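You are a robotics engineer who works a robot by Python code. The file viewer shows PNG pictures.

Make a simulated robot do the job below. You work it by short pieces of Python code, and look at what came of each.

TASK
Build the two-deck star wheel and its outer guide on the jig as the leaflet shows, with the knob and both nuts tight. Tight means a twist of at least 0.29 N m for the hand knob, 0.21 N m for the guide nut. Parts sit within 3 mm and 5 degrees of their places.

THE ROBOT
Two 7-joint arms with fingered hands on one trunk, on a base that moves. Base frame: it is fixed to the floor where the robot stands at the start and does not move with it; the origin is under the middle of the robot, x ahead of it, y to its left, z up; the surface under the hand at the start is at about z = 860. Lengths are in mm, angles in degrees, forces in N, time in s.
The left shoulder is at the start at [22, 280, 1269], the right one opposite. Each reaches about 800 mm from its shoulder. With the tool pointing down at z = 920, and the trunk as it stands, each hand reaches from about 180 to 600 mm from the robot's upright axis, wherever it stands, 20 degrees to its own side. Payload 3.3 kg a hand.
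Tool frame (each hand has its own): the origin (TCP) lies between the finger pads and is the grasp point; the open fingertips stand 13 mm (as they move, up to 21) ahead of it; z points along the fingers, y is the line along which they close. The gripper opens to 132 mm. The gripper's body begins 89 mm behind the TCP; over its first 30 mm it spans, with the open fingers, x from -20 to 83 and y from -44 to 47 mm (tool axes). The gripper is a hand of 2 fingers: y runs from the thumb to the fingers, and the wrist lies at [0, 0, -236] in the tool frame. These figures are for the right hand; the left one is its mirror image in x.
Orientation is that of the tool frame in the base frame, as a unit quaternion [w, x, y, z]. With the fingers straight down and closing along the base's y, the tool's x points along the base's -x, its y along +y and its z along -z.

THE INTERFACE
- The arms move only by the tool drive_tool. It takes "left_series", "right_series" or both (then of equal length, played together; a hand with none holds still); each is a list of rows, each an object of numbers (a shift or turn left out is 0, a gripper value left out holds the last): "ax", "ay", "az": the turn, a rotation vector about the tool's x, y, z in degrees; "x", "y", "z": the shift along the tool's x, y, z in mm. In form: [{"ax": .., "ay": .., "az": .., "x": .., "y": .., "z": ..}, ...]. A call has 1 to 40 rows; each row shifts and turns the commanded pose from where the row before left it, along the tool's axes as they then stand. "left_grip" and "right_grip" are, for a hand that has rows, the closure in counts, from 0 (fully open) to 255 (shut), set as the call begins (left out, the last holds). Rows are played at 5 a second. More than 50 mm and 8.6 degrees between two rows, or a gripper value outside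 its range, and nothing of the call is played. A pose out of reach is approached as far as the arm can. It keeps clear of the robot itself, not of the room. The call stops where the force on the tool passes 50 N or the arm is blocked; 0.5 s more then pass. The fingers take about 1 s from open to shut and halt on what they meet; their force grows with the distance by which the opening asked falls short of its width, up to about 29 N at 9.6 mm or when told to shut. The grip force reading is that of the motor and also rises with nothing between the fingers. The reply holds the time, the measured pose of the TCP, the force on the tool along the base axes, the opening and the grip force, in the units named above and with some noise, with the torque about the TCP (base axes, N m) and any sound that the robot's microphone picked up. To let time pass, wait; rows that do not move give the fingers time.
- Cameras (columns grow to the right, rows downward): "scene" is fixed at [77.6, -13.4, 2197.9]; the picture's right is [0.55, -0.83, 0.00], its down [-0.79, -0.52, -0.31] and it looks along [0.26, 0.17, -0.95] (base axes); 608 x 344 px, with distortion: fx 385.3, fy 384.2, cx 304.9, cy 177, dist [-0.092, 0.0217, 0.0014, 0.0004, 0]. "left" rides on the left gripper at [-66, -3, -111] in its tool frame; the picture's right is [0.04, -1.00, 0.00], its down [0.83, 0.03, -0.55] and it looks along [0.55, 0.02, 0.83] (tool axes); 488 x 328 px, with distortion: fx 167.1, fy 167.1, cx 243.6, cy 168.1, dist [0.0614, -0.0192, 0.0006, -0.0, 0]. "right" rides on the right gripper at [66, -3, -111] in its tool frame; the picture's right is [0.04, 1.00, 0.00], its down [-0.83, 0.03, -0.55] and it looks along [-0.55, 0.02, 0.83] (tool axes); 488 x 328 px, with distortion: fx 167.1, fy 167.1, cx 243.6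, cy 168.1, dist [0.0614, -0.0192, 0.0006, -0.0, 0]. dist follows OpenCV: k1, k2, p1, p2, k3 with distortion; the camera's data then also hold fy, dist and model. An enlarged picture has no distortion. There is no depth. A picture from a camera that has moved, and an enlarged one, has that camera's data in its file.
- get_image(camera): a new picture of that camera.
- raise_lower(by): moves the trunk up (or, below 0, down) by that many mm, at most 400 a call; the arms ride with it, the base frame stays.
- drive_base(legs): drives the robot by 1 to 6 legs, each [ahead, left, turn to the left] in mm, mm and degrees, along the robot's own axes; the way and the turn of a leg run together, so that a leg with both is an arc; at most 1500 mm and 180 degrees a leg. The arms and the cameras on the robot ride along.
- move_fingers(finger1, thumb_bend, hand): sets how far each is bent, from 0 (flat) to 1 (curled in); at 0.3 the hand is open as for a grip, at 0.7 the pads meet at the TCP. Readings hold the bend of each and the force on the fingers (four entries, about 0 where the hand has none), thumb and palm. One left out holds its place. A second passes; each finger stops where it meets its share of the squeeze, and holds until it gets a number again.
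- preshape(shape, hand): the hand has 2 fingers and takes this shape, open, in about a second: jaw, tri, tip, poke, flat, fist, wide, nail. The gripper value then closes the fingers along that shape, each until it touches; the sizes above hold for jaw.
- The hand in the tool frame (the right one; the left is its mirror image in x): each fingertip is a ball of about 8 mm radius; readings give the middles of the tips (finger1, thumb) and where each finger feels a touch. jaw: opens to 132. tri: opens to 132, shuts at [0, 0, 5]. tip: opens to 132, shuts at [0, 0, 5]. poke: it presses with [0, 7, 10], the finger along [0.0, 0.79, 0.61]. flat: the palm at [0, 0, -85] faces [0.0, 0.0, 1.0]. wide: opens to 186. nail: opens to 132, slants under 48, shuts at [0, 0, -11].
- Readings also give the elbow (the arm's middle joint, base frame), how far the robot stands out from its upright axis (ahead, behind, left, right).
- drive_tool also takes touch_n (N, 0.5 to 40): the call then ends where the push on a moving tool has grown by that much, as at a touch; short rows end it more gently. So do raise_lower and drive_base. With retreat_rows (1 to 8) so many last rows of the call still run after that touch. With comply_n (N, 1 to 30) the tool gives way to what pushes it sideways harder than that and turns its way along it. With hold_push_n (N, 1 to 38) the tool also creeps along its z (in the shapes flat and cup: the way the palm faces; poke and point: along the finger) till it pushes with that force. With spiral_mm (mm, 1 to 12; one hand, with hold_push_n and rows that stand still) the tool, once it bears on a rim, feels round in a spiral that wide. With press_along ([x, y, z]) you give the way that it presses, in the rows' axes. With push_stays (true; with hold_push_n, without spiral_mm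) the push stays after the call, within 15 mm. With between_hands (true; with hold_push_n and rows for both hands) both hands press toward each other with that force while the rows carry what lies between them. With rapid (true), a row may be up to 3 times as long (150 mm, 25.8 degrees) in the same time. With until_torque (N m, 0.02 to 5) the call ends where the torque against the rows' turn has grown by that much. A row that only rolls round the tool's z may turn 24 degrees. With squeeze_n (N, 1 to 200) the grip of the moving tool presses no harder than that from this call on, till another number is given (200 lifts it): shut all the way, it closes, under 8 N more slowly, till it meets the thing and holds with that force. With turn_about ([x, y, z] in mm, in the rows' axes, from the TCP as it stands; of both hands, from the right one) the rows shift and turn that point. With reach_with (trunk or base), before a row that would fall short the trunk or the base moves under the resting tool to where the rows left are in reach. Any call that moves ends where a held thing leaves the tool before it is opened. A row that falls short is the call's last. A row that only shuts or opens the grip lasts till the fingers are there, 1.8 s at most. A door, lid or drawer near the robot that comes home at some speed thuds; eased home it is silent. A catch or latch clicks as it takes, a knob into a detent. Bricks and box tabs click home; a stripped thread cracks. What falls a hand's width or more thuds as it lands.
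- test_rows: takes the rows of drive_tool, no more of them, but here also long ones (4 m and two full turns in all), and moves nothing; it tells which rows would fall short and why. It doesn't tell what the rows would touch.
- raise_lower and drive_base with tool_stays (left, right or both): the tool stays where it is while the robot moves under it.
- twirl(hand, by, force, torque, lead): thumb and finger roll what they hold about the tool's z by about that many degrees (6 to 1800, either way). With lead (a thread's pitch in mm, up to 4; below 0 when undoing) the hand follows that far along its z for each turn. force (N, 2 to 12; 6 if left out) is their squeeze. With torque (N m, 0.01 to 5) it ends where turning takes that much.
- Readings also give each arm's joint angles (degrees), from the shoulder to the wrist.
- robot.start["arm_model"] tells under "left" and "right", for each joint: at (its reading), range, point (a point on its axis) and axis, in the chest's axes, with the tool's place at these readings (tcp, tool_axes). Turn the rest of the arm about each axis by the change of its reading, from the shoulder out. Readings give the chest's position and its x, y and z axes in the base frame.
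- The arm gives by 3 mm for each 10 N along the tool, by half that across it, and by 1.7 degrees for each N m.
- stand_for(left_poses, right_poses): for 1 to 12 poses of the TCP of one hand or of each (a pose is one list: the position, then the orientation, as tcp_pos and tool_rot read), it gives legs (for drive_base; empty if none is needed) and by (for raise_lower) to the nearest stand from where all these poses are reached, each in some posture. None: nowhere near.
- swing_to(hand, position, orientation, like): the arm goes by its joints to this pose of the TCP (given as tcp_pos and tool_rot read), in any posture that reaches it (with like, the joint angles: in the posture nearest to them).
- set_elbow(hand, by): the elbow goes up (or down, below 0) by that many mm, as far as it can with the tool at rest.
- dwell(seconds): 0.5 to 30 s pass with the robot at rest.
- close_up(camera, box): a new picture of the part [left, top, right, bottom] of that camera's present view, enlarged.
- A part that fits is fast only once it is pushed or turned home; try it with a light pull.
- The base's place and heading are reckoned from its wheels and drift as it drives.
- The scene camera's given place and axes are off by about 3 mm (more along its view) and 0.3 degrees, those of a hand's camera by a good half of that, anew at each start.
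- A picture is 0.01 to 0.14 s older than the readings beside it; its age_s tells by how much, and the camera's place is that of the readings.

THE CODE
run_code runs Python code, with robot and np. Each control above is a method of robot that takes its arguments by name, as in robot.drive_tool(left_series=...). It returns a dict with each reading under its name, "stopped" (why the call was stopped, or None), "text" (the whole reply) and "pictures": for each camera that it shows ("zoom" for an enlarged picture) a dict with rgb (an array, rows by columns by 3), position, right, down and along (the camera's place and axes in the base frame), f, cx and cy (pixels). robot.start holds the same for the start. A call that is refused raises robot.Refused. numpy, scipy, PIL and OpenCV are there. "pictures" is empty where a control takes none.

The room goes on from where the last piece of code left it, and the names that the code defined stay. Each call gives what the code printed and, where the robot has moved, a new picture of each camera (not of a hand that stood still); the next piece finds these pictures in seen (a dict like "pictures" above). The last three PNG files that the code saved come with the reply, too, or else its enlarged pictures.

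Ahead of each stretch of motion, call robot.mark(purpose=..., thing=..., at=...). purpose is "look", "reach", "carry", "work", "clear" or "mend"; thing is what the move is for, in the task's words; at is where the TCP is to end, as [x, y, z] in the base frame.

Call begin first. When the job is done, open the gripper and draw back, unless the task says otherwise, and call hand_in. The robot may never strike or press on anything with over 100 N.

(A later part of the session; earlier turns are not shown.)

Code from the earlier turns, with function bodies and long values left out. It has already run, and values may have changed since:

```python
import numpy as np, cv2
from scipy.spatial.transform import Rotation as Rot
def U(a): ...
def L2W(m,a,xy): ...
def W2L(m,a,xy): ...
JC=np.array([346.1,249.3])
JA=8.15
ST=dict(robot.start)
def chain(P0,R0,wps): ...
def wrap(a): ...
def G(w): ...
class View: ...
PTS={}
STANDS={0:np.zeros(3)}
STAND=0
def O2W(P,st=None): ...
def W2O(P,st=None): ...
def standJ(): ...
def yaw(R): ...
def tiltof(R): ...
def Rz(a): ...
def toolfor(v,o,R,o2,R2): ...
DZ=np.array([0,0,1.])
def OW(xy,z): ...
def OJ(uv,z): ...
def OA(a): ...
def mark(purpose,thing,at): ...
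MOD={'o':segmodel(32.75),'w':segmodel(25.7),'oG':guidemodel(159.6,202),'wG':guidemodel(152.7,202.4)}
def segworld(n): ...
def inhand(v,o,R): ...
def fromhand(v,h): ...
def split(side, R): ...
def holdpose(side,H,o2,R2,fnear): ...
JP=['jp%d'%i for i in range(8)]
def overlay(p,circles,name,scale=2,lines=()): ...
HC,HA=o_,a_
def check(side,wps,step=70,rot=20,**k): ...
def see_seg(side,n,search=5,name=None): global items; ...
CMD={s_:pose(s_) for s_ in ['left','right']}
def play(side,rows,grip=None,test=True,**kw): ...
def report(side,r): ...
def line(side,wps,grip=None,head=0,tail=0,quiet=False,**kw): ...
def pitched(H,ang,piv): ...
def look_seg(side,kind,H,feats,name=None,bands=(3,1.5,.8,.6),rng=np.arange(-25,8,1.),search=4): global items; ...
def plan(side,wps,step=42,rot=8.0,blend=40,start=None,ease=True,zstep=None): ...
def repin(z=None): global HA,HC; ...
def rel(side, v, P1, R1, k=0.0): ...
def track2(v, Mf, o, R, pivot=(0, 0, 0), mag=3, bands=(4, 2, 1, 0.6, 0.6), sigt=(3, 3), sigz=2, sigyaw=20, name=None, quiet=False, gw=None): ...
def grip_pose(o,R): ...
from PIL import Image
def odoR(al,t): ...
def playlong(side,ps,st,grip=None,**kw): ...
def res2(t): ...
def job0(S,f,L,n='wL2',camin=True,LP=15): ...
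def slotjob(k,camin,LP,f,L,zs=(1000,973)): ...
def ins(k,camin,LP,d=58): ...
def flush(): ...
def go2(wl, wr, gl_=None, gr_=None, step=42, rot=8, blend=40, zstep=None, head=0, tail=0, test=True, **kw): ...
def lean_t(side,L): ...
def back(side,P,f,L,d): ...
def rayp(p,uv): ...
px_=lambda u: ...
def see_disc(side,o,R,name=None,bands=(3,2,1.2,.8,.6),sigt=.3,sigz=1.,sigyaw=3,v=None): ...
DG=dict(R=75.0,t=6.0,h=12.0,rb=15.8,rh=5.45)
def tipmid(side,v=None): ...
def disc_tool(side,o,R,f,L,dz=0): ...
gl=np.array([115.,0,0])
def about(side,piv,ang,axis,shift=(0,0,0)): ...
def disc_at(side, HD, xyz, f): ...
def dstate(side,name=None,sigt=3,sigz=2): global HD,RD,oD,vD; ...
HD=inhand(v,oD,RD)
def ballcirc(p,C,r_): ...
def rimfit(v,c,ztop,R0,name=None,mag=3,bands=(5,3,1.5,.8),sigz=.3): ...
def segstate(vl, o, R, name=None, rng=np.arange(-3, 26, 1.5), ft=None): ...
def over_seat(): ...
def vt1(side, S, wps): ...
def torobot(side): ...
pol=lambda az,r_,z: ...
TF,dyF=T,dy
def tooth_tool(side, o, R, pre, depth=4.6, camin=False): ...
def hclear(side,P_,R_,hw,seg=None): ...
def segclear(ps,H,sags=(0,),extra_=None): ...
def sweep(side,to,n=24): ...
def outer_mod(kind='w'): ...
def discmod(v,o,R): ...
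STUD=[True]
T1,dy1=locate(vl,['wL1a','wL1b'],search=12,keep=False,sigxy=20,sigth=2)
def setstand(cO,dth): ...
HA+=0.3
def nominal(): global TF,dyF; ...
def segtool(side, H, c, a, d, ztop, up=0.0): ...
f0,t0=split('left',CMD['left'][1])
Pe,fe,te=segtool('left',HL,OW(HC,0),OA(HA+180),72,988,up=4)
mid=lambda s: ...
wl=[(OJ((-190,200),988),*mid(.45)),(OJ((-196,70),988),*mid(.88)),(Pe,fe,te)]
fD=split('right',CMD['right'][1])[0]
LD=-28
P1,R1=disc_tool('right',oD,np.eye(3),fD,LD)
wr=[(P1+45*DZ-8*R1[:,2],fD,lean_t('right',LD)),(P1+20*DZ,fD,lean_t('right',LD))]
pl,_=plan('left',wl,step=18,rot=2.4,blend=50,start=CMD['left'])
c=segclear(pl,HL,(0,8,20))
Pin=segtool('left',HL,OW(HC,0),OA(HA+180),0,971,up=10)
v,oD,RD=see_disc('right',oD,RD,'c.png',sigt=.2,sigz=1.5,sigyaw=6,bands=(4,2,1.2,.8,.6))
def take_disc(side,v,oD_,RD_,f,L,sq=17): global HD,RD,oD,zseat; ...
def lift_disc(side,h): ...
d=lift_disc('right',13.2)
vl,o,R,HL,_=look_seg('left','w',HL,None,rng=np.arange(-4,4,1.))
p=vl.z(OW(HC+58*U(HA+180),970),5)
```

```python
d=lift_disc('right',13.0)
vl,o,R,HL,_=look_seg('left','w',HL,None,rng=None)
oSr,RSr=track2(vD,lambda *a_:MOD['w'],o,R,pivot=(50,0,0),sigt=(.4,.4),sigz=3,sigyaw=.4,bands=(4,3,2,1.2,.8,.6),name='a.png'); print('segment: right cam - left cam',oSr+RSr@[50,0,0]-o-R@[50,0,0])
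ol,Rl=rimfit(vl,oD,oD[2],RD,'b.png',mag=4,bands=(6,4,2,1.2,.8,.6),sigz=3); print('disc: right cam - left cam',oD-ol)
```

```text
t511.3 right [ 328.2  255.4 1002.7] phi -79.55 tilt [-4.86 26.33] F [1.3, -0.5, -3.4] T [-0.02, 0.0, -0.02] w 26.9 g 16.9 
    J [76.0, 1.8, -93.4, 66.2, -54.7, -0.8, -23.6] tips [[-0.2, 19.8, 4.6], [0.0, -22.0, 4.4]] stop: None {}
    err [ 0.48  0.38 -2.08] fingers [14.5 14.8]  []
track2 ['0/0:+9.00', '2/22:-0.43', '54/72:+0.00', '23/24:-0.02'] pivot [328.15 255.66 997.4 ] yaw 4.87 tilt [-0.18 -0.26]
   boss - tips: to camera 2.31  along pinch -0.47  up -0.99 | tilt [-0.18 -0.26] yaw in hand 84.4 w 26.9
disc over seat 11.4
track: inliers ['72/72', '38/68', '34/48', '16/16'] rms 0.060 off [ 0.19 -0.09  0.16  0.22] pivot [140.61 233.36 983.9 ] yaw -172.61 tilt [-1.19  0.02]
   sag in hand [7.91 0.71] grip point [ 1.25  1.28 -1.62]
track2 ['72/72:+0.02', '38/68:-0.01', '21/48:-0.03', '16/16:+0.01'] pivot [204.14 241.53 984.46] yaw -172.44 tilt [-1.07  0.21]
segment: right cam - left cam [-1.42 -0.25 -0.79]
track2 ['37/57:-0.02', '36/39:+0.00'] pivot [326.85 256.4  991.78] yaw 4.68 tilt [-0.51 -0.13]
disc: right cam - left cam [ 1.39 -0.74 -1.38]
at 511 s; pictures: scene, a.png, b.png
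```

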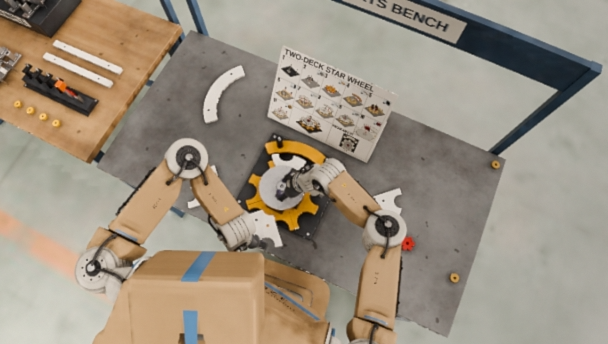

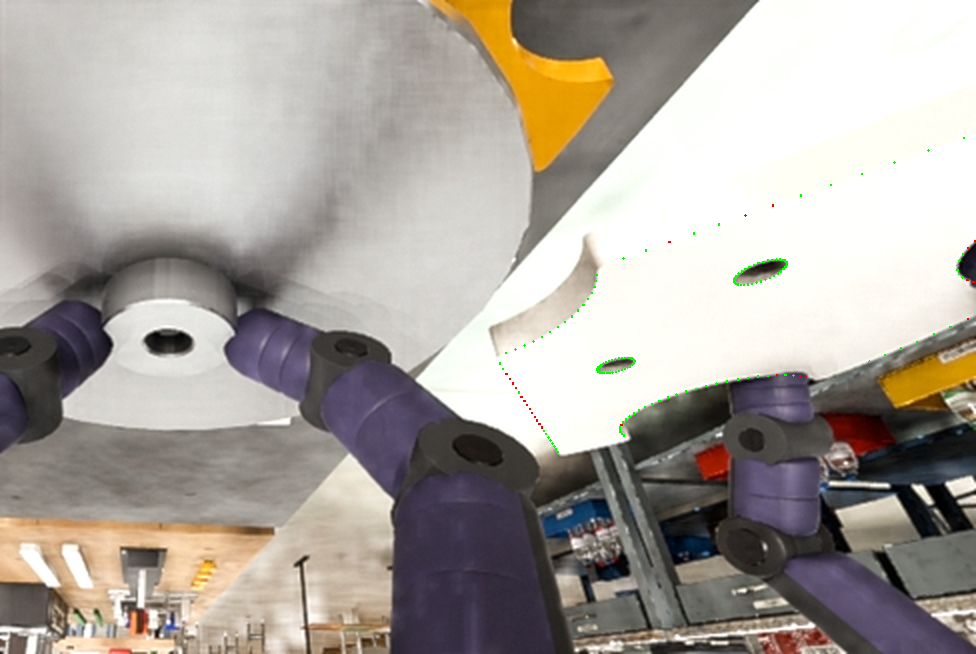

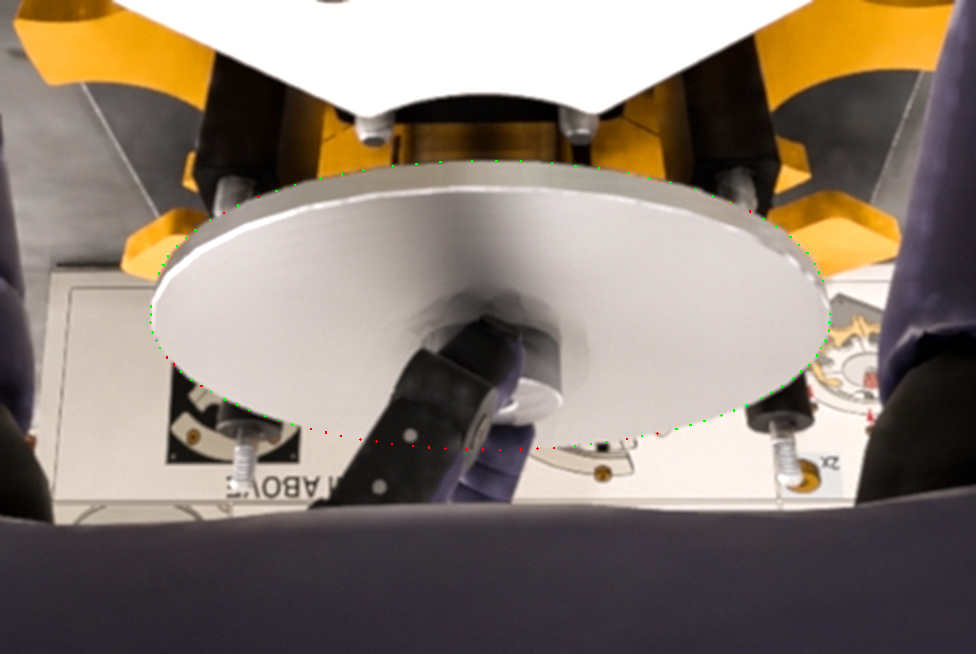

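```python
Pc,Rc=CMD['right']; r=line('right',[(Pc+2.3*DZ,Rc,2)],tail=1,quiet=True); d=dstate('right'); print('disc over seat %.1f'%(oD[2]-zseat))
def hubview(side,vP,name='b.png',k=None):
    # hub centre and pin height in the carrying hand's camera frame, from the disc's rim and the pins
    ol,Rl=rimfit(vP,oD,oD[2]+1,RD,None,mag=4,bands=(5,3,2,1.2,.8,.6),sigz=3); c=ol+Rl@[0,0,-18]; zp=c[2]-(oD[2]-zseat)-1.4; a=OA(HA); Q=[]
    pins=[np.r_[L2W(c[:2],a+90*kk,np.array([58.26,s*21.2])),zp] for kk in range(4) for s in(-1,1)]
    if k is not None:
        for i in(2*k,2*k+1):
            q,rr,e=vP.circ(pins[i],2.5,-1,search=2.0); Q.append(q); print('pin',i,'off (radial, sideways)',W2L(pins[i][:2],a+90*k,q),'r %.2f e %.2f'%(rr,e))
        p=vP.z((pins[2*k]+pins[2*k+1])/2,6); overlay(p,[(x,2.5,(255,0,0)) for x in pins]+[(q,2.5,(0,255,0)) for q in Q],name)
    print('hub',c[:2],'pin tips %.1f disc bottom %.1f'%(zp,c[2]),'disc tilt',tiltof(Rl)); return c,zp,Q
vl,o,R,HL,_=look_seg('left','w',HL,None,rng=None)
cH,zp,Q=hubview('left',vl,k=2)
```

```text
track2 ['0/0:+9.00', '3/22:-0.49', '53/72:+0.01', '23/24:-0.02'] pivot [ 327.29  254.46 1001.33] yaw 4.88 tilt [-0.23 -0.3 ]
   boss - tips: to camera 2.26  along pinch -0.45  up -1.03 | tilt [-0.23 -0.3 ] yaw in hand 84.4 w 26.9
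disc over seat 15.3
track: inliers ['72/72', '38/68', '34/48', '16/16'] rms 0.066 off [ 0.19 -0.06  0.13  0.17] pivot [140.99 233.48 983.68] yaw -172.59 tilt [-1.32  0.02]
   sag in hand [7.77 0.69] grip point [ 1.37  1.26 -1.45]
track2 ['36/57:+0.01', '38/39:-0.00'] pivot [326.35 255.97 995.02] yaw 5.15 tilt [-0.57 -0.21]
pin 4 off (radial, sideways) [ 1.88 -1.08] r 1.79 e 0.18
pin 5 off (radial, sideways) [1.96 0.73] r 1.90 e 0.11
hub [326.42 255.99] pin tips 971.3 disc bottom 988.0 disc tilt [-0.57 -0.21]
at 512 s; pictures: scene, right, b.png
```

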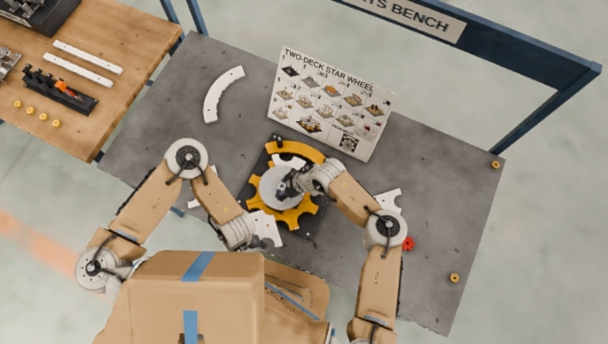

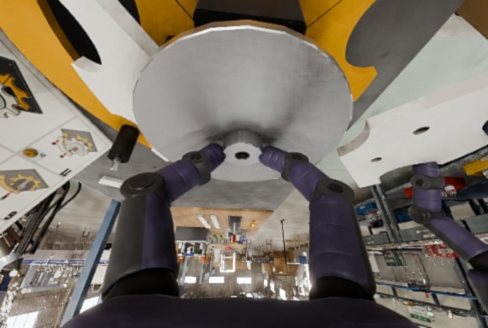

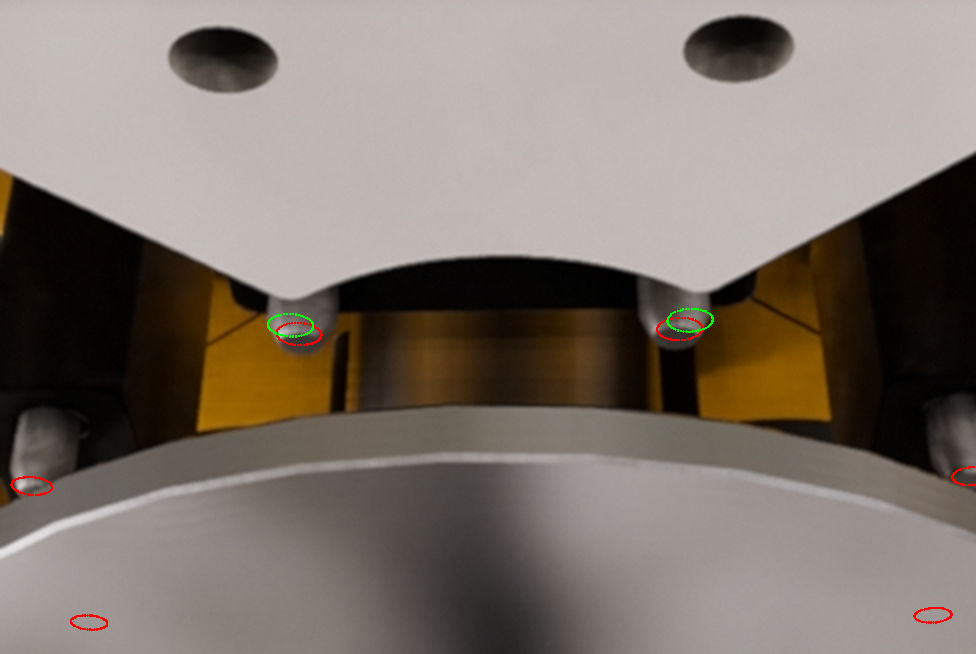

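```python
def relstate(o,R,c,k):
    a=OA(HA+90*k); hm=o+R@[58.26,0,0]; q=W2L(np.asarray(c)[:2],a,hm)-[58.26,0]
    print('segment: out %.2f side %.2f yaw %.2f | top at holes %.1f nose %.1f tooth %.1f roll %.1f'%(q[0],q[1],wrap(yaw(R)-a),hm[2],(o+R@[21,0,0])[2],(o+R@gl)[2],np.degrees(np.arcsin(R[2,1])))); return q
def slide(side,v,o,R,c,k,d,ztop,up=.5,kk=.5,n=None,touch=2.5):
    a=OA(HA+90*k); R2=Rz(a)@Rot.from_euler('y',up,degrees=True).as_matrix(); o2=np.r_[np.asarray(c)[:2]+(58.26+d)*U(a),ztop]-R2@[58.26,0,0]
    P1,R1=toolfor(v,o,R,o2,R2); Pn,Rn=rel(side,v,P1,R1,kk); D=np.linalg.norm(P1-v.P); Pc,Rc=CMD[side]; u=np.r_[U(a),0]; rad=(Pn-Pc)@u
    w=[(Pn,Rn,n or max(1,int(D/5)))] if D<15 else [(Pn-u*rad*(1-6/abs(rad)),Rn,2),(Pn,Rn,int(D/5))]
    return line(side,w,touch_n=touch,tail=1)
q=relstate(o,R,cH,2)
mark('carry','white segment',OW(HC+115*U(HA+180),972))
r=slide('left',vl,o,R,cH,2,21,985.0,up=0.8)
vl,o,R,HL,_=look_seg('left','w',HL,None,rng=np.arange(-4,4,1.),name=None)
d=dstate('right'); print('disc over seat %.1f'%(oD[2]-zseat))
cH,zp,Q=hubview('left',vl); q=relstate(o,R,cH,2)
p=vl.z(o+R@[35,0,0],4); Image.fromarray(p['rgb']).resize((976,656),Image.LANCZOS).save('a.png')
```

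```text
segment: out 71.30 side -1.55 yaw 0.02 | top at holes 985.0 nose 985.8 tooth 983.7 roll 0.2
t514.7 left [190.6 238.5 981. ] phi -172.58 tilt [8.57 0.32] F [0.3, -0.8, -1.6] T [-0.03, 0.03, 0.01] w 39.8 g 29.0 
    J [90.9, -2.2, -117.4, 111.5, -65.3, -17.7, 103.6] tips [[0.2, 27.7, 4.1], [-0.1, -26.0, 3.6]] stop: None {}
    err [ 0.86 -1.01 -1.55] fingers [27.1 26.9]  []
track: inliers ['72/72', '40/68', '22/48', '0/16'] rms 0.065 off [ 0.15 -0.05  0.16  0.  ] pivot [191.09 237.72 983.31] yaw -172.67 tilt [-0.16  0.03]
   sag in hand [8.42 0.71] grip point [ 1.31  1.21 -1.76]
track2 ['0/0:+9.00', '2/21:-0.48', '49/72:+0.02', '22/24:-0.01'] pivot [ 327.23  254.45 1001.24] yaw 4.68 tilt [-0.29 -0.29]
   boss - tips: to camera 2.28  along pinch -0.40  up -1.01 | tilt [-0.29 -0.29] yaw in hand 84.2 w 26.9
disc over seat 15.2
track2 ['39/57:-0.04', '35/39:+0.00'] pivot [326.97 255.94 994.09] yaw 4.19 tilt [-0.61 -0.22]
hub [327.05 255.97] pin tips 970.4 disc bottom 987.1 disc tilt [-0.61 -0.22]
segment: out 21.68 side 0.67 yaw -0.06 | top at holes 983.5 nose 983.6 tooth 983.3 roll 0.0
at 515 s; pictures: scene, left, a.png
```

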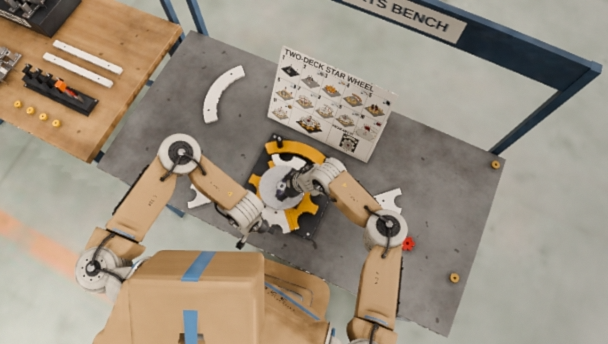

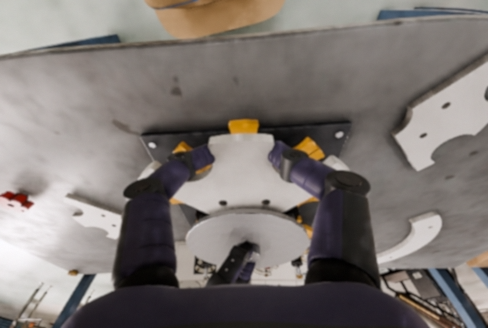

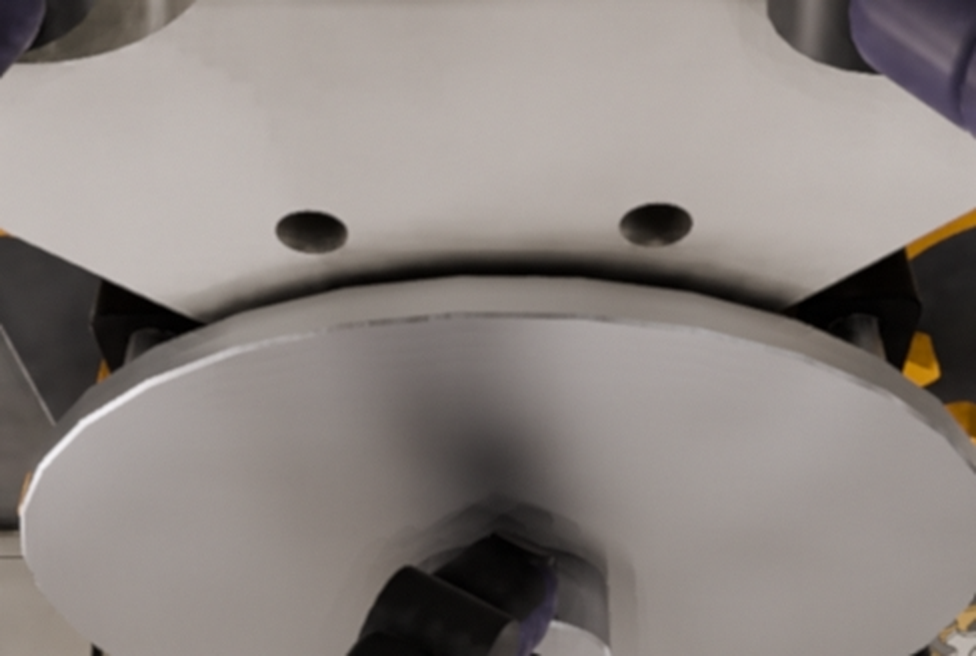

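```python
def rightcheck(o,R,k,name=None):
    o2,R2=track2(vD,lambda *a_:outer_mod(),o,R,pivot=(100,0,0),sigt=(.3,.3),sigz=2,sigyaw=.3,bands=(4,3,2,1.2,.8,.6),name=name,quiet=True); c=oD+RD@[0,0,-18]
    print('disc hand sees: ',end=''); q=relstate(o2,R2,c,k); print('    its disc bottom %.1f'%c[2]); return q
rightcheck(o,R,2)
r=slide('left',vl,o,R,cH,2,0.6,984.0,up=0.5,kk=0.3)
def inlook(side,H,name=None):
    v=View(side); o,R=track2(v,lambda *a_:outer_mod(),*fromhand(v,H),pivot=(115,0,0),sigt=(.3,3),sigz=.4,sigyaw=.3,bands=(2,1.2,.8,.6),name=name); return v,o,R
vl,o,R=inlook('left',HL,'a.png'); oh,Rh=fromhand(vl,HL)
d=dstate('right'); cH,zp,Q=hubview('left',vl); q=relstate(o,R,cH,2); print('by hold:',end=''); relstate(oh,Rh,cH,2); rightcheck(o,R,2,'b.png')
```

```text
disc hand sees: segment: out 24.32 side -0.49 yaw -0.02 | top at holes 983.4 nose 983.4 tooth 983.4 roll 0.1
    its disc bottom 987.2
t516.3 left [210.8 242.1 981.6] phi -172.37 tilt [8.77 0.7 ] F [0.2, -0.1, -1.3] T [0.02, 0.03, -0.02] w 39.8 g 28.7 
    J [91.1, -1.6, -117.3, 107.2, -64.4, -15.8, 98.8] tips [[0.2, 27.7, 4.1], [-0.1, -26.0, 3.6]] stop: None {}
    err [ 0.09 -0.12 -0.15] fingers [27.1 26.9]  []
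track2 ['37/68:-0.02', '9/24:-0.01'] pivot [212.32 241.3  983.54] yaw -172.71 tilt [-0.2  -0.21]
track2 ['0/0:+9.00', '0/21:-0.42', '52/72:-0.00', '21/24:-0.01'] pivot [ 327.21  254.49 1001.22] yaw 4.54 tilt [-0.31 -0.26]
   boss - tips: to camera 2.24  along pinch -0.38  up -1.04 | tilt [-0.31 -0.26] yaw in hand 84.0 w 26.9
track2 ['44/60:-0.01', '35/36:+0.01'] pivot [327.24 255.77 994.06] yaw 4.71 tilt [-0.58 -0.23]
hub [327.31 255.8 ] pin tips 970.4 disc bottom 987.1 disc tilt [-0.58 -0.23]
segment: out 0.90 side -0.32 yaw -0.11 | top at holes 983.8 nose 983.9 tooth 983.5 roll -0.2
by hold:segment: out 1.00 side -0.40 yaw 0.05 | top at holes 983.9 nose 984.2 tooth 983.5 roll -0.2
disc hand sees: segment: out 3.16 side -1.84 yaw 0.01 | top at holes 983.4 nose 983.4 tooth 983.3 roll -0.2
    its disc bottom 987.2
at 516 s; pictures: scene, left, a.png, b.png
```

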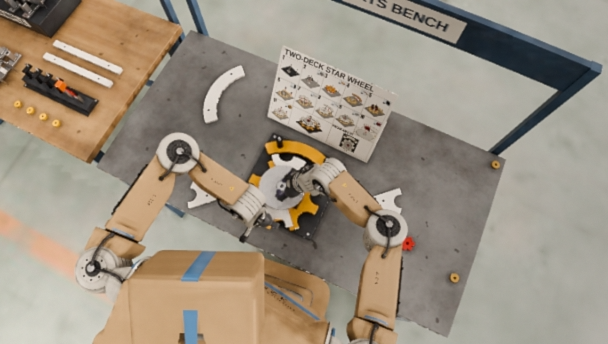

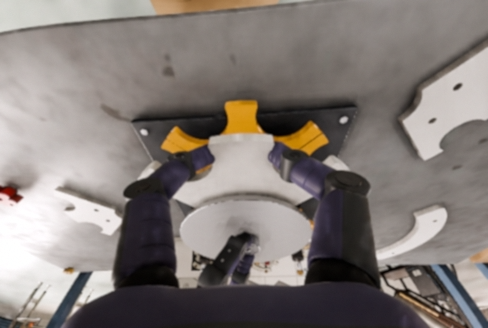

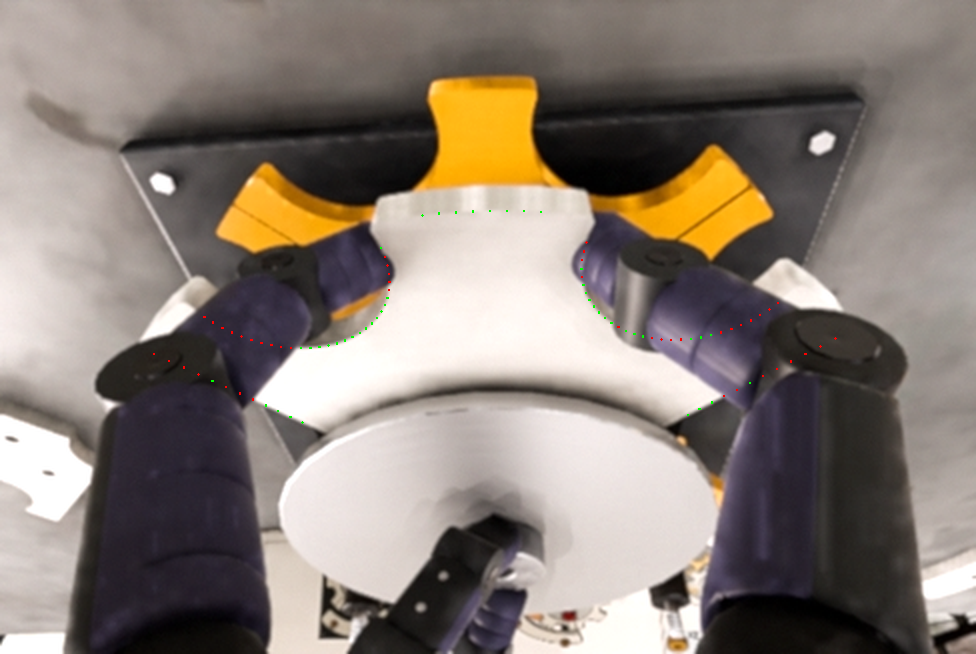

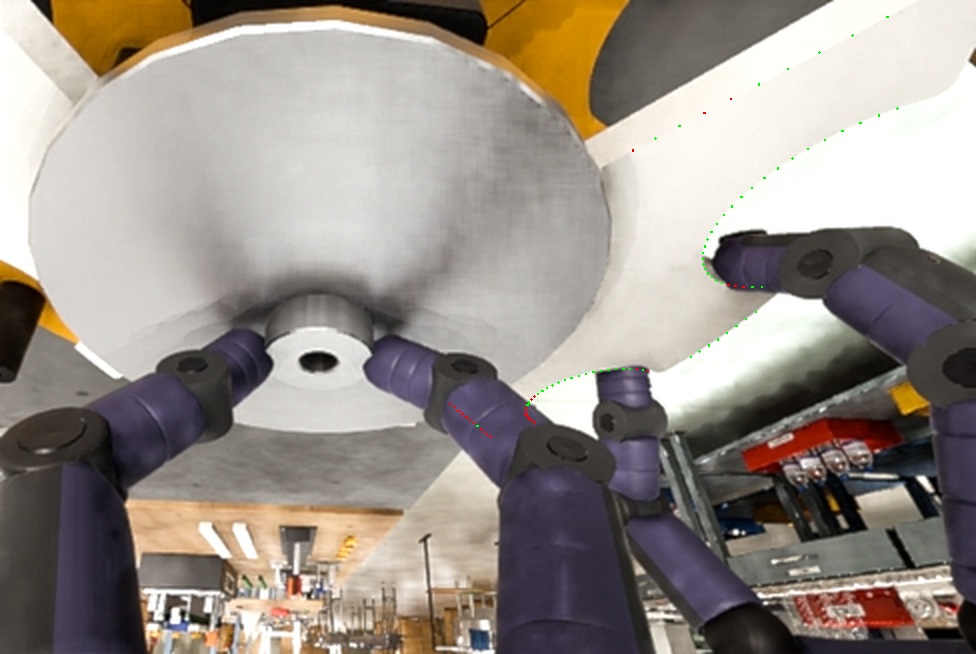

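```python
def orange_ref(v,c,k,z,name=None):
    def M(*a_):
        X,N,Gp=MOD['o']; s=(np.hypot(X[:,0],X[:,1])>92)&(Gp>0); return X[s],N[s],Gp[s]-1
    oo,Ro=track2(v,M,np.r_[np.asarray(c)[:2],z],Rz(OA(HA+90*k)),pivot=(110,0,0),sigt=(.2,.2),sigz=1.5,sigyaw=1,bands=(3,2,1.2,.8,.6),name=name); print('orange origin',oo,'yaw',wrap(yaw(Ro)-OA(HA+90*k))); return oo,Ro
oo,Ro=orange_ref(vl,cH,2,zp-58.8,'a.png'); relstate(o,R,oo,2)
def scenecheck(o,R,k,name=None):
    sv=View('scene'); dz=-0.7
    os_,Rs_=rimfit(sv,O2W(oD),oD[2]+dz,Rz(STANDS[STAND][2])@RD,None,mag=6,bands=(5,3,2,1.5),sigz=.1)
    o2,R2=track2(sv,lambda *a_:outer_mod(),O2W(o)+dz*DZ,Rz(STANDS[STAND][2])@R,pivot=(100,0,0),mag=6,sigt=(.1,.1),sigz=.1,sigyaw=.3,bands=(4,3,2,1.5),name=name)
    print('scene sees: ',end=''); return relstate(W2O(o2),Rz(-STANDS[STAND][2])@R2,W2O(os_+Rs_@[0,0,-18]),k)
scenecheck(o,R,2,'b.png')
```

```text
track2 ['29/68:-0.02', '15/18:-0.01'] pivot [215.21 241.17 915.1 ] yaw -172.08 tilt [-0.03 -0.12]
orange origin [324.16 256.33 915.18] yaw 0.5292294453308841
segment: out -2.16 side 0.62 yaw -0.11 | top at holes 983.8 nose 983.9 tooth 983.5 roll -0.2
track2 ['21/54:+0.20', '16/42:+0.16'] pivot [345.31 248.98 993.55] yaw 1.61 tilt [-0.33 -0.4 ]
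track2 ['23/68:+0.12', '13/24:+0.11'] pivot [242.42 237.87 982.9 ] yaw -173.58 tilt [-0.2  -0.21]
scene sees: segment: out 3.52 side -0.69 yaw -0.26 | top at holes 983.1 nose 983.2 tooth 982.8 roll -0.2
at 516 s; pictures: a.png, b.png
```

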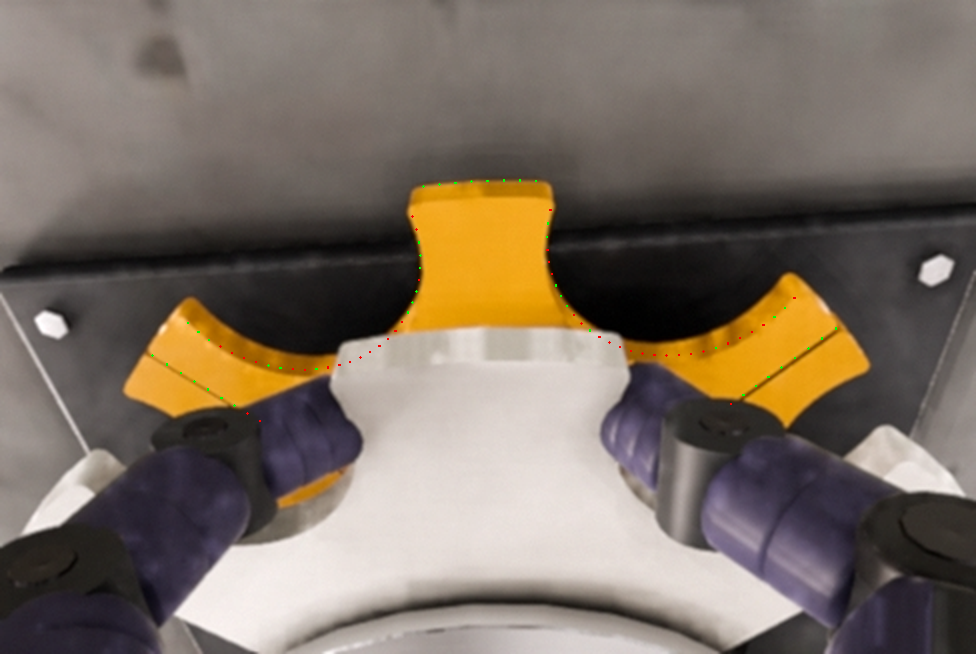

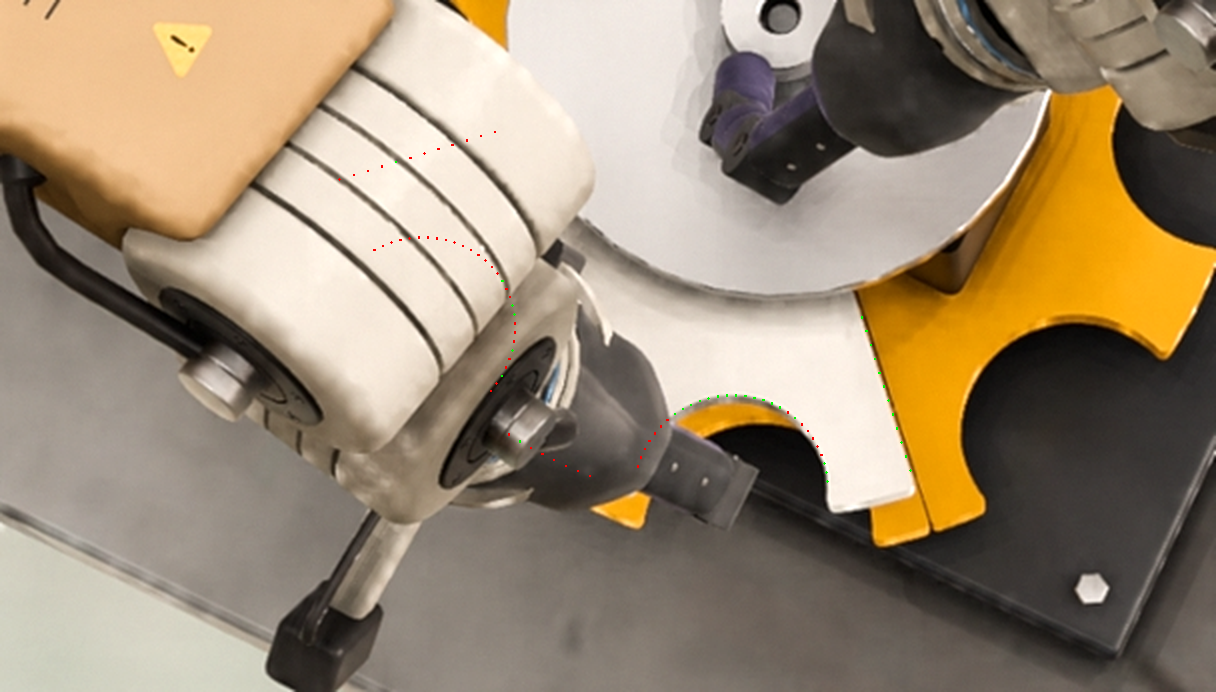

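```python
STUD[0]=False; keepD=(oD.copy(),RD.copy())
for R_,h_,t_,rb_,rh_ in[(75.3,12,5.4,15.85,5.48),(76,12,5.4,16,5.5),(76,11.3,6.1,16,5.5),(76,12,6,16,5.5),(76,11,6,16,5.5),(76,11.5,5.5,16,5.5),(76.5,12,5.4,16,5.5)]:
    DG.update(R=R_,h=h_,t=t_,rb=rb_,rh=rh_); print((R_,h_,t_))
    _,o_,R2=see_disc('right',keepD[0],keepD[1],None,sigt=1,sigz=4,v=vD,bands=(2,1.2,.8,.6))
    ol,Rl=rimfit(vl,o_,o_[2],R2,None,mag=4,bands=(5,3,2,1.2,.8,.6),sigz=4); print('    tips',(o_+R2@[0,0,-3.8]-(vD.P+vD.R@[0,0,4.8])).round(2),'out by left %.2f'%(W2L((ol+Rl@[0,0,-18])[:2],OA(HA+180),o)[0]))
```

```text
(75.3, 12, 5.4)
track2 ['21/24:+0.11', '8/21:-0.54', '55/72:+0.05', '22/24:-0.10'] pivot [ 327.23  254.46 1001.06] yaw 4.62 tilt [-0.29 -0.39]
track2 ['47/60:-0.01', '34/36:+0.01'] pivot [327.14 255.8  994.12] yaw 4.56 tilt [-0.55 -0.25]
    tips [ 0.81 -2.16 -1.2 ] out by left 0.80
(76, 12, 5.4)
track2 ['20/24:+0.08', '8/21:-0.52', '53/72:+0.02', '23/24:-0.06'] pivot [ 327.1   255.47 1000.39] yaw 4.48 tilt [-0.28 -0.34]
track2 ['44/60:-0.01', '34/36:+0.00'] pivot [328.99 255.97 993.23] yaw 4.60 tilt [-0.58 -0.24]
    tips [ 0.67 -1.16 -1.87] out by left 2.66
(76, 11.3, 6.1)
track2 ['22/24:-0.01', '8/21:-0.55', '46/72:-0.09', '22/24:+0.07'] pivot [ 327.05  255.63 1000.09] yaw 4.41 tilt [-0.28  0.02]
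track2 ['42/60:-0.02', '35/36:-0.01'] pivot [329.38 256.02 992.62] yaw 4.75 tilt [-0.36 -0.18]
    tips [ 0.63 -1.   -2.17] out by left 3.03
(76, 12, 6)
track2 ['20/24:+0.02', '8/21:-0.50', '54/72:+0.05', '23/24:-0.14'] pivot [ 327.08  255.55 1000.38] yaw 4.56 tilt [-0.26 -0.31]
track2 ['42/60:-0.01', '35/36:+0.02'] pivot [329.31 256.02 993.31] yaw 4.70 tilt [-0.4 -0.2]
    tips [ 0.66 -1.07 -1.88] out by left 2.96
(76, 11, 6)
track2 ['22/24:-0.01', '8/21:-0.56', '38/72:-0.16', '18/24:+0.19'] pivot [ 327.04  255.64 1000.04] yaw 3.31 tilt [-0.27  0.16]
track2 ['43/60:+0.02', '33/36:+0.01'] pivot [329.31 256.02 992.28] yaw 4.20 tilt [-0.37 -0.19]
    tips [ 0.61 -0.98 -2.22] out by left 2.96
(76, 11.5, 5.5)
track2 ['23/24:+0.01', '9/21:-0.53', '50/72:-0.05', '21/24:+0.08'] pivot [ 327.07  255.54 1000.13] yaw 4.81 tilt [-0.26 -0.13]
track2 ['42/60:-0.00', '34/36:+0.01'] pivot [328.95 255.97 992.77] yaw 4.78 tilt [-0.53 -0.23]
    tips [ 0.64 -1.08 -2.14] out by left 2.62
(76.5, 12, 5.4)
track2 ['24/24:+0.02', '8/21:-0.42', '53/72:+0.02', '22/24:-0.02'] pivot [326.94 256.19 999.85] yaw 4.64 tilt [-0.28 -0.35]
track2 ['44/60:-0.02', '33/36:+0.01'] pivot [330.24 256.09 992.62] yaw 4.54 tilt [-0.59 -0.24]
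    tips [ 0.51 -0.44 -2.41] out by left 3.92
at 516 s; pictures: 5050_zoom.png, 5051_zoom.png, 5052_zoom.png
```

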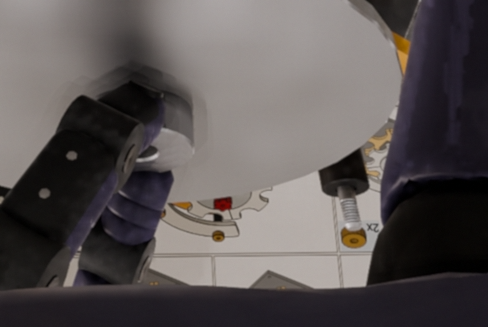

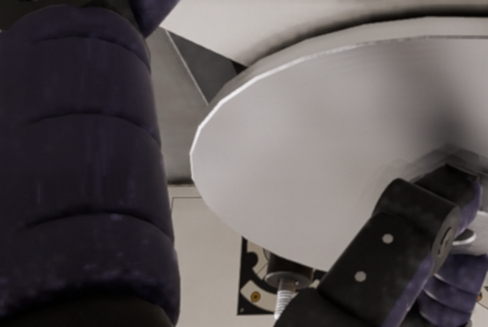

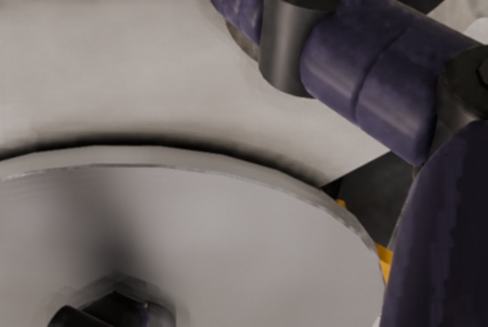

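```python
DG.update(R=76.2,h=12,t=5.5,rb=16.2,rh=5.52); zseat-=0.9; oD,RD=keepD; HD=inhand(vD,oD,RD)
d=dstate('right'); d=dstate('right'); print('disc over seat %.1f'%(oD[2]-zseat))
cH,zp,Q=hubview('left',vl); q=relstate(o,R,cH,2)
r=slide('left',vl,o,R,cH,2,0.3,(o+R@[58.26,0,0])[2]-1.0,up=0.0,kk=0.0,n=2)
vl,o,R=inlook('left',HL); d=dstate('right'); cH,zp,Q=hubview('left',vl); q=relstate(o,R,cH,2); q2=rightcheck(o,R,2)
```

```text
track2 ['23/24:+0.08', '10/21:-0.59', '53/72:+0.03', '23/24:-0.03'] pivot [ 327.01  255.77 1000.19] yaw 4.52 tilt [-0.3  -0.31]
   boss - tips: to camera 0.94  along pinch -0.42  up -2.07 | tilt [-0.3  -0.31] yaw in hand 84.0 w 26.9
track2 ['23/24:+0.09', '8/21:-0.61', '52/72:+0.03', '22/24:-0.04'] pivot [ 327.    255.78 1000.16] yaw 4.41 tilt [-0.3  -0.33]
   boss - tips: to camera 0.93  along pinch -0.41  up -2.10 | tilt [-0.3  -0.33] yaw in hand 83.9 w 26.9
disc over seat 15.1
track2 ['39/60:-0.02', '34/36:-0.00'] pivot [329.49 256.04 993.04] yaw 4.71 tilt [-0.55 -0.23]
hub [329.56 256.07] pin tips 969.6 disc bottom 986.0 disc tilt [-0.55 -0.23]
segment: out 3.16 side -0.34 yaw -0.11 | top at holes 983.8 nose 983.9 tooth 983.5 roll -0.2
t517.2 left [212.2 243.7 981.2] phi -172.37 tilt [8.77 0.7 ] F [-0.2, -1.0, -0.1] T [-0.01, 0.05, -0.05] w 39.8 g 28.9 
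    J [91.1, -1.5, -117.3, 106.5, -64.2, -15.6, 98.1] tips [[0.2, 27.7, 4.1], [-0.1, -26.0, 3.6]] stop: None {}
    err [-1.28  1.56  0.34] fingers [27.1 26.8]  []
track2 ['39/68:-0.02', '9/24:-0.00'] pivot [214.29 241.79 983.21] yaw -172.68 tilt [-0.03 -0.17]
track2 ['22/24:+0.10', '9/21:-0.58', '51/72:+0.03', '22/24:-0.04'] pivot [ 327.    255.76 1000.16] yaw 4.49 tilt [-0.31 -0.32]
   boss - tips: to camera 0.94  along pinch -0.40  up -2.10 | tilt [-0.31 -0.32] yaw in hand 84.0 w 26.9
track2 ['45/60:-0.01', '34/36:+0.00'] pivot [328.59 255.88 992.93] yaw 4.58 tilt [-0.57 -0.23]
hub [328.66 255.91] pin tips 969.5 disc bottom 985.9 disc tilt [-0.57 -0.23]
segment: out 0.24 side -0.65 yaw -0.07 | top at holes 983.3 nose 983.3 tooth 983.2 roll -0.2
disc hand sees: segment: out 0.08 side -0.75 yaw 0.12 | top at holes 983.2 nose 983.3 tooth 983.1 roll -0.2
    its disc bottom 986.2
at 517 s; pictures: scene, 5083_zoom.png, 5084_zoom.png, 5085_zoom.png
```

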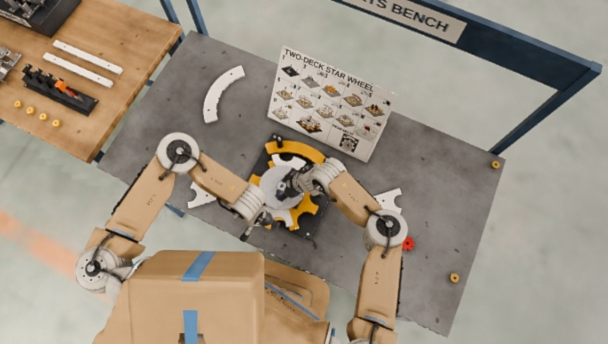

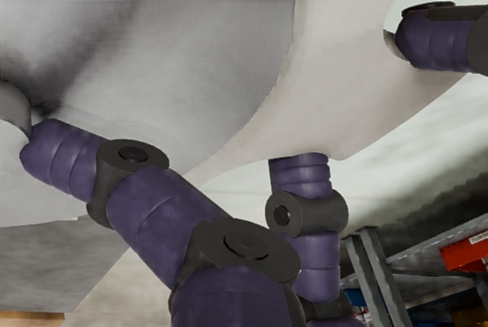

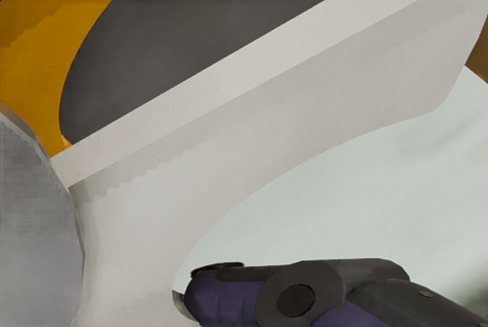

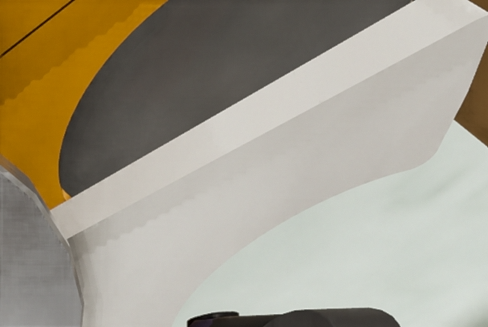

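```python
def lower_seg(side,v,o,R,c,k,zt,q,gain=.6,nose=3.5):
    a=OA(HA+90*k); u_=np.r_[U(a),0]; s_=np.r_[U(a+90),0]; ax=np.cross(DZ,u_); gp=o+R@[115.3,0,-3]
    sh=(0.5-q[0])*gain*u_-q[1]*gain*s_; h=(o+R@gl)[2]-zt; print('down',h)
    w=[(*about(side,gp,0,ax,sh-1.5*DZ),1),(*about(side,gp,-.5,ax,sh-(h-4)*DZ),3),(*about(side,gp,-nose,ax,sh-h*DZ),2)]
    return line(side,w,touch_n=3.5,tail=1)
zt=cH[2]-(oD[2]-zseat)-0.2; print(zt)
mark('work','white segment',vl.P-12*DZ)
r=lower_seg('left',vl,o,R,cH,2,zt,q)
vl=View('left'); o,R=track2(vl,lambda *a_:MOD['w'],*fromhand(vl,pitched(HL,0,(115.5,0,-2.5))),pivot=(115,0,0),sigt=(.3,5),sigz=.4,sigyaw=.3,bands=(4,3,2,1.2,.8,.6),name='a.png')
d=dstate('right'); cH,zp,Q=hubview('left',vl); q=relstate(o,R,cH,2); q2=rightcheck(o,R,2)
```

```text
970.6738766629736
down 12.531237416612385
t518.8 left [213.4 240.5 969.1] phi -172.38 tilt [ 5.4  -0.22] F [0.5, 0.8, 0.7] T [0.01, 0.04, 0.04] w 39.8 g 29.0 
    J [89.3, -1.2, -117.5, 101.5, -62.6, -11.6, 93.2] tips [[0.2, 27.7, 4.1], [-0.1, -26.0, 3.6]] stop: None {}
    err [ 0.69 -1.68  0.4 ] fingers [26.8 27.5]  []
track2 ['47/72:+0.09', '41/68:-0.02', '22/48:+0.03', '0/16:+9.00'] pivot [214.96 239.61 971.24] yaw -172.45 tilt [0.38 0.19]
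track2 ['23/24:+0.10', '9/21:-0.57', '54/72:+0.02', '23/24:-0.04'] pivot [ 326.99  255.86 1000.14] yaw 4.65 tilt [-0.3  -0.32]
   boss - tips: to camera 0.94  along pinch -0.39  up -2.12 | tilt [-0.3  -0.32] yaw in hand 84.2 w 26.9
track2 ['39/63:-0.01', '31/33:+0.00'] pivot [328.6  255.51 993.17] yaw 4.69 tilt [-0.64 -0.23]
hub [328.68 255.54] pin tips 969.7 disc bottom 986.2 disc tilt [-0.64 -0.23]
segment: out -0.18 side 1.00 yaw 0.16 | top at holes 970.8 nose 970.6 tooth 971.2 roll 0.1
disc hand sees: segment: out -0.08 side 0.95 yaw 0.30 | top at holes 970.6 nose 970.3 tooth 971.0 roll 0.1
    its disc bottom 986.1
at 519 s; pictures: scene, left, a.png
```

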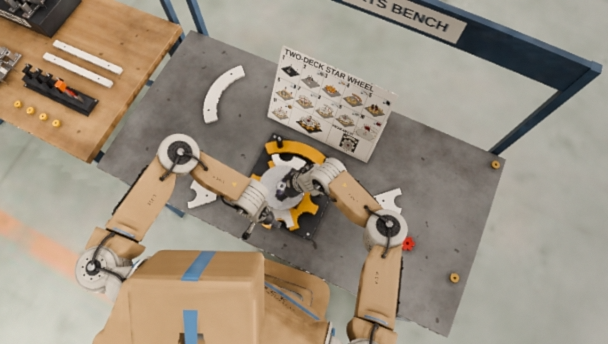

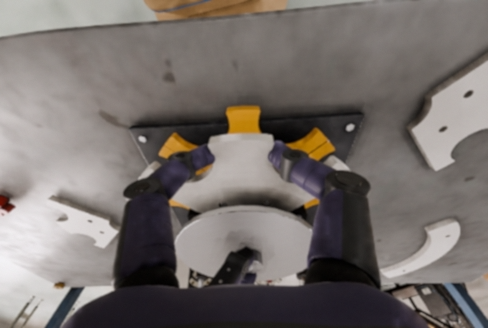

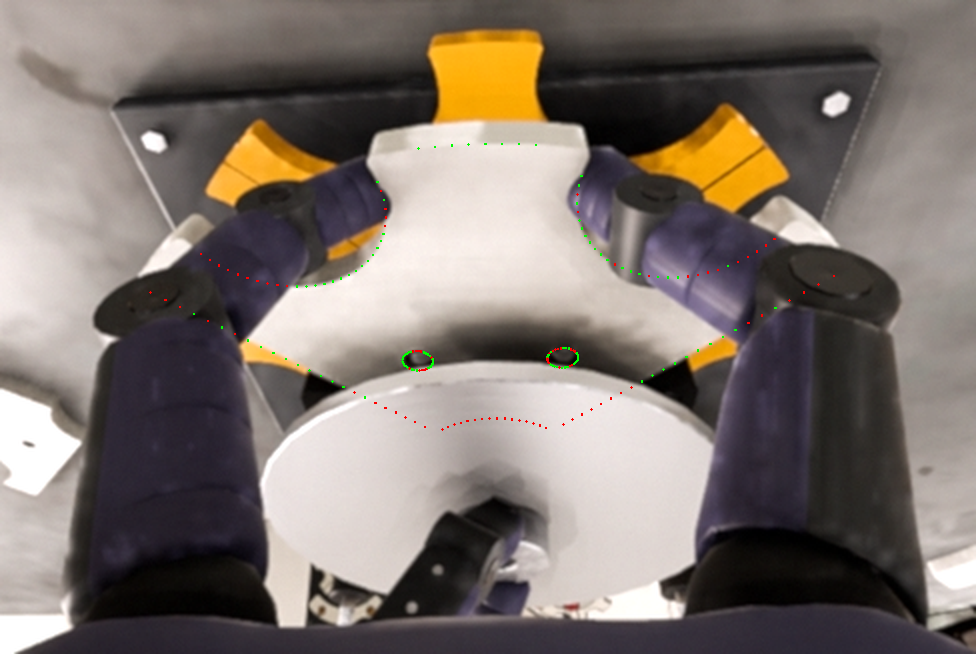

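```python
def seat_disc(side):
    Pc,Rc=CMD[side]; h=oD[2]-zseat; mark('work','clamp disc',Pc-h*DZ)
    r=line(side,[(Pc-(h-3)*DZ,Rc,4),(Pc-(h+3.5)*DZ,Rc,4)],touch_n=4.5,quiet=True); d=dstate(side); print('disc over seat %.1f'%(oD[2]-zseat),r['stopped'],ST[side+'_force']); return d
d=seat_disc('right')
assert abs(oD[2]-zseat)<1.3
o1,R1_=segworld('wL1'); gp=o1+R1_@gl; Pl,Rl=CMD['left']; f0,t0=split('left',Rl); fL=f0+wrap(yaw(R1_)-f0); print(fL-f0)
wps=[(Pl+48*DZ+np.r_[8*U(OA(HA+180)),0],f0,t0*.7),(OJ((-160,130),1015),f0+(fL-f0)*.5),(gp+np.r_[20*U(OA(JA-110)),95],fL),(gp+42*DZ,fL)]
ck=check('left',wps+[(gp-3*DZ,fL)]); print(ck); assert ck[0]
mark('clear','white segment',wps[0][0]); 
ps,st=plan('left',wps,step=42,rot=8,blend=30,start=CMD['left'],zstep=25)
mark('reach','white segment',gp)
r=play('left',[dict(x=0.)]*2+chain(*st,ps),grip=G(59)); report('left',r)
vl,oL,RL=see_seg('left','wL1',search=5,name='a.png')
```

```text
track2 ['10/24:-0.22', '19/21:-0.03', '47/72:+0.06', '9/24:-0.31'] pivot [327.89 257.37 985.57] yaw 4.33 tilt [-0.07  0.28]
   boss - tips: to camera -0.25  along pinch -0.41  up -1.69 | tilt [-0.07  0.28] yaw in hand 83.9 w 27.0
disc over seat 0.5 stopped in row 8 (right hand): the force on the tool changed by as much as was asked; the commanded pose now lies on the row's line, as far along as the tool got [0.1, 0.6, -0.4]
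-89.52336510934225
(True, 'every row is in reach', 7)
t526.7 left [188.2 548.3 913.3] phi 98.28 tilt [ 0.1  -0.24] F [0.0, 0.9, 0.0] T [-0.01, 0.01, 0.02] w 60.0 g 0.0 
    J [83.9, 44.0, -123.5, 88.4, -51.9, -3.5, -52.9] tips [[-0.7, 38.3, 5.0], [0.3, -37.5, 3.3]] stop: None {}
    err [-0.05  1.19 -0.03] fingers [0. 0.]  []
located wL1a:0.04 wL1b:0.04 shift [ 0.   -1.   -0.42  0.01  0.    0.17]
track: inliers ['72/72', '45/68', '31/48', '16/16'] rms 0.045 off [0.16 0.05 0.08 0.11] pivot [188.05 546.39 870.41] yaw 98.30 tilt [-0.01  0.01]
at 527 s; pictures: scene, right, left, a.png
```

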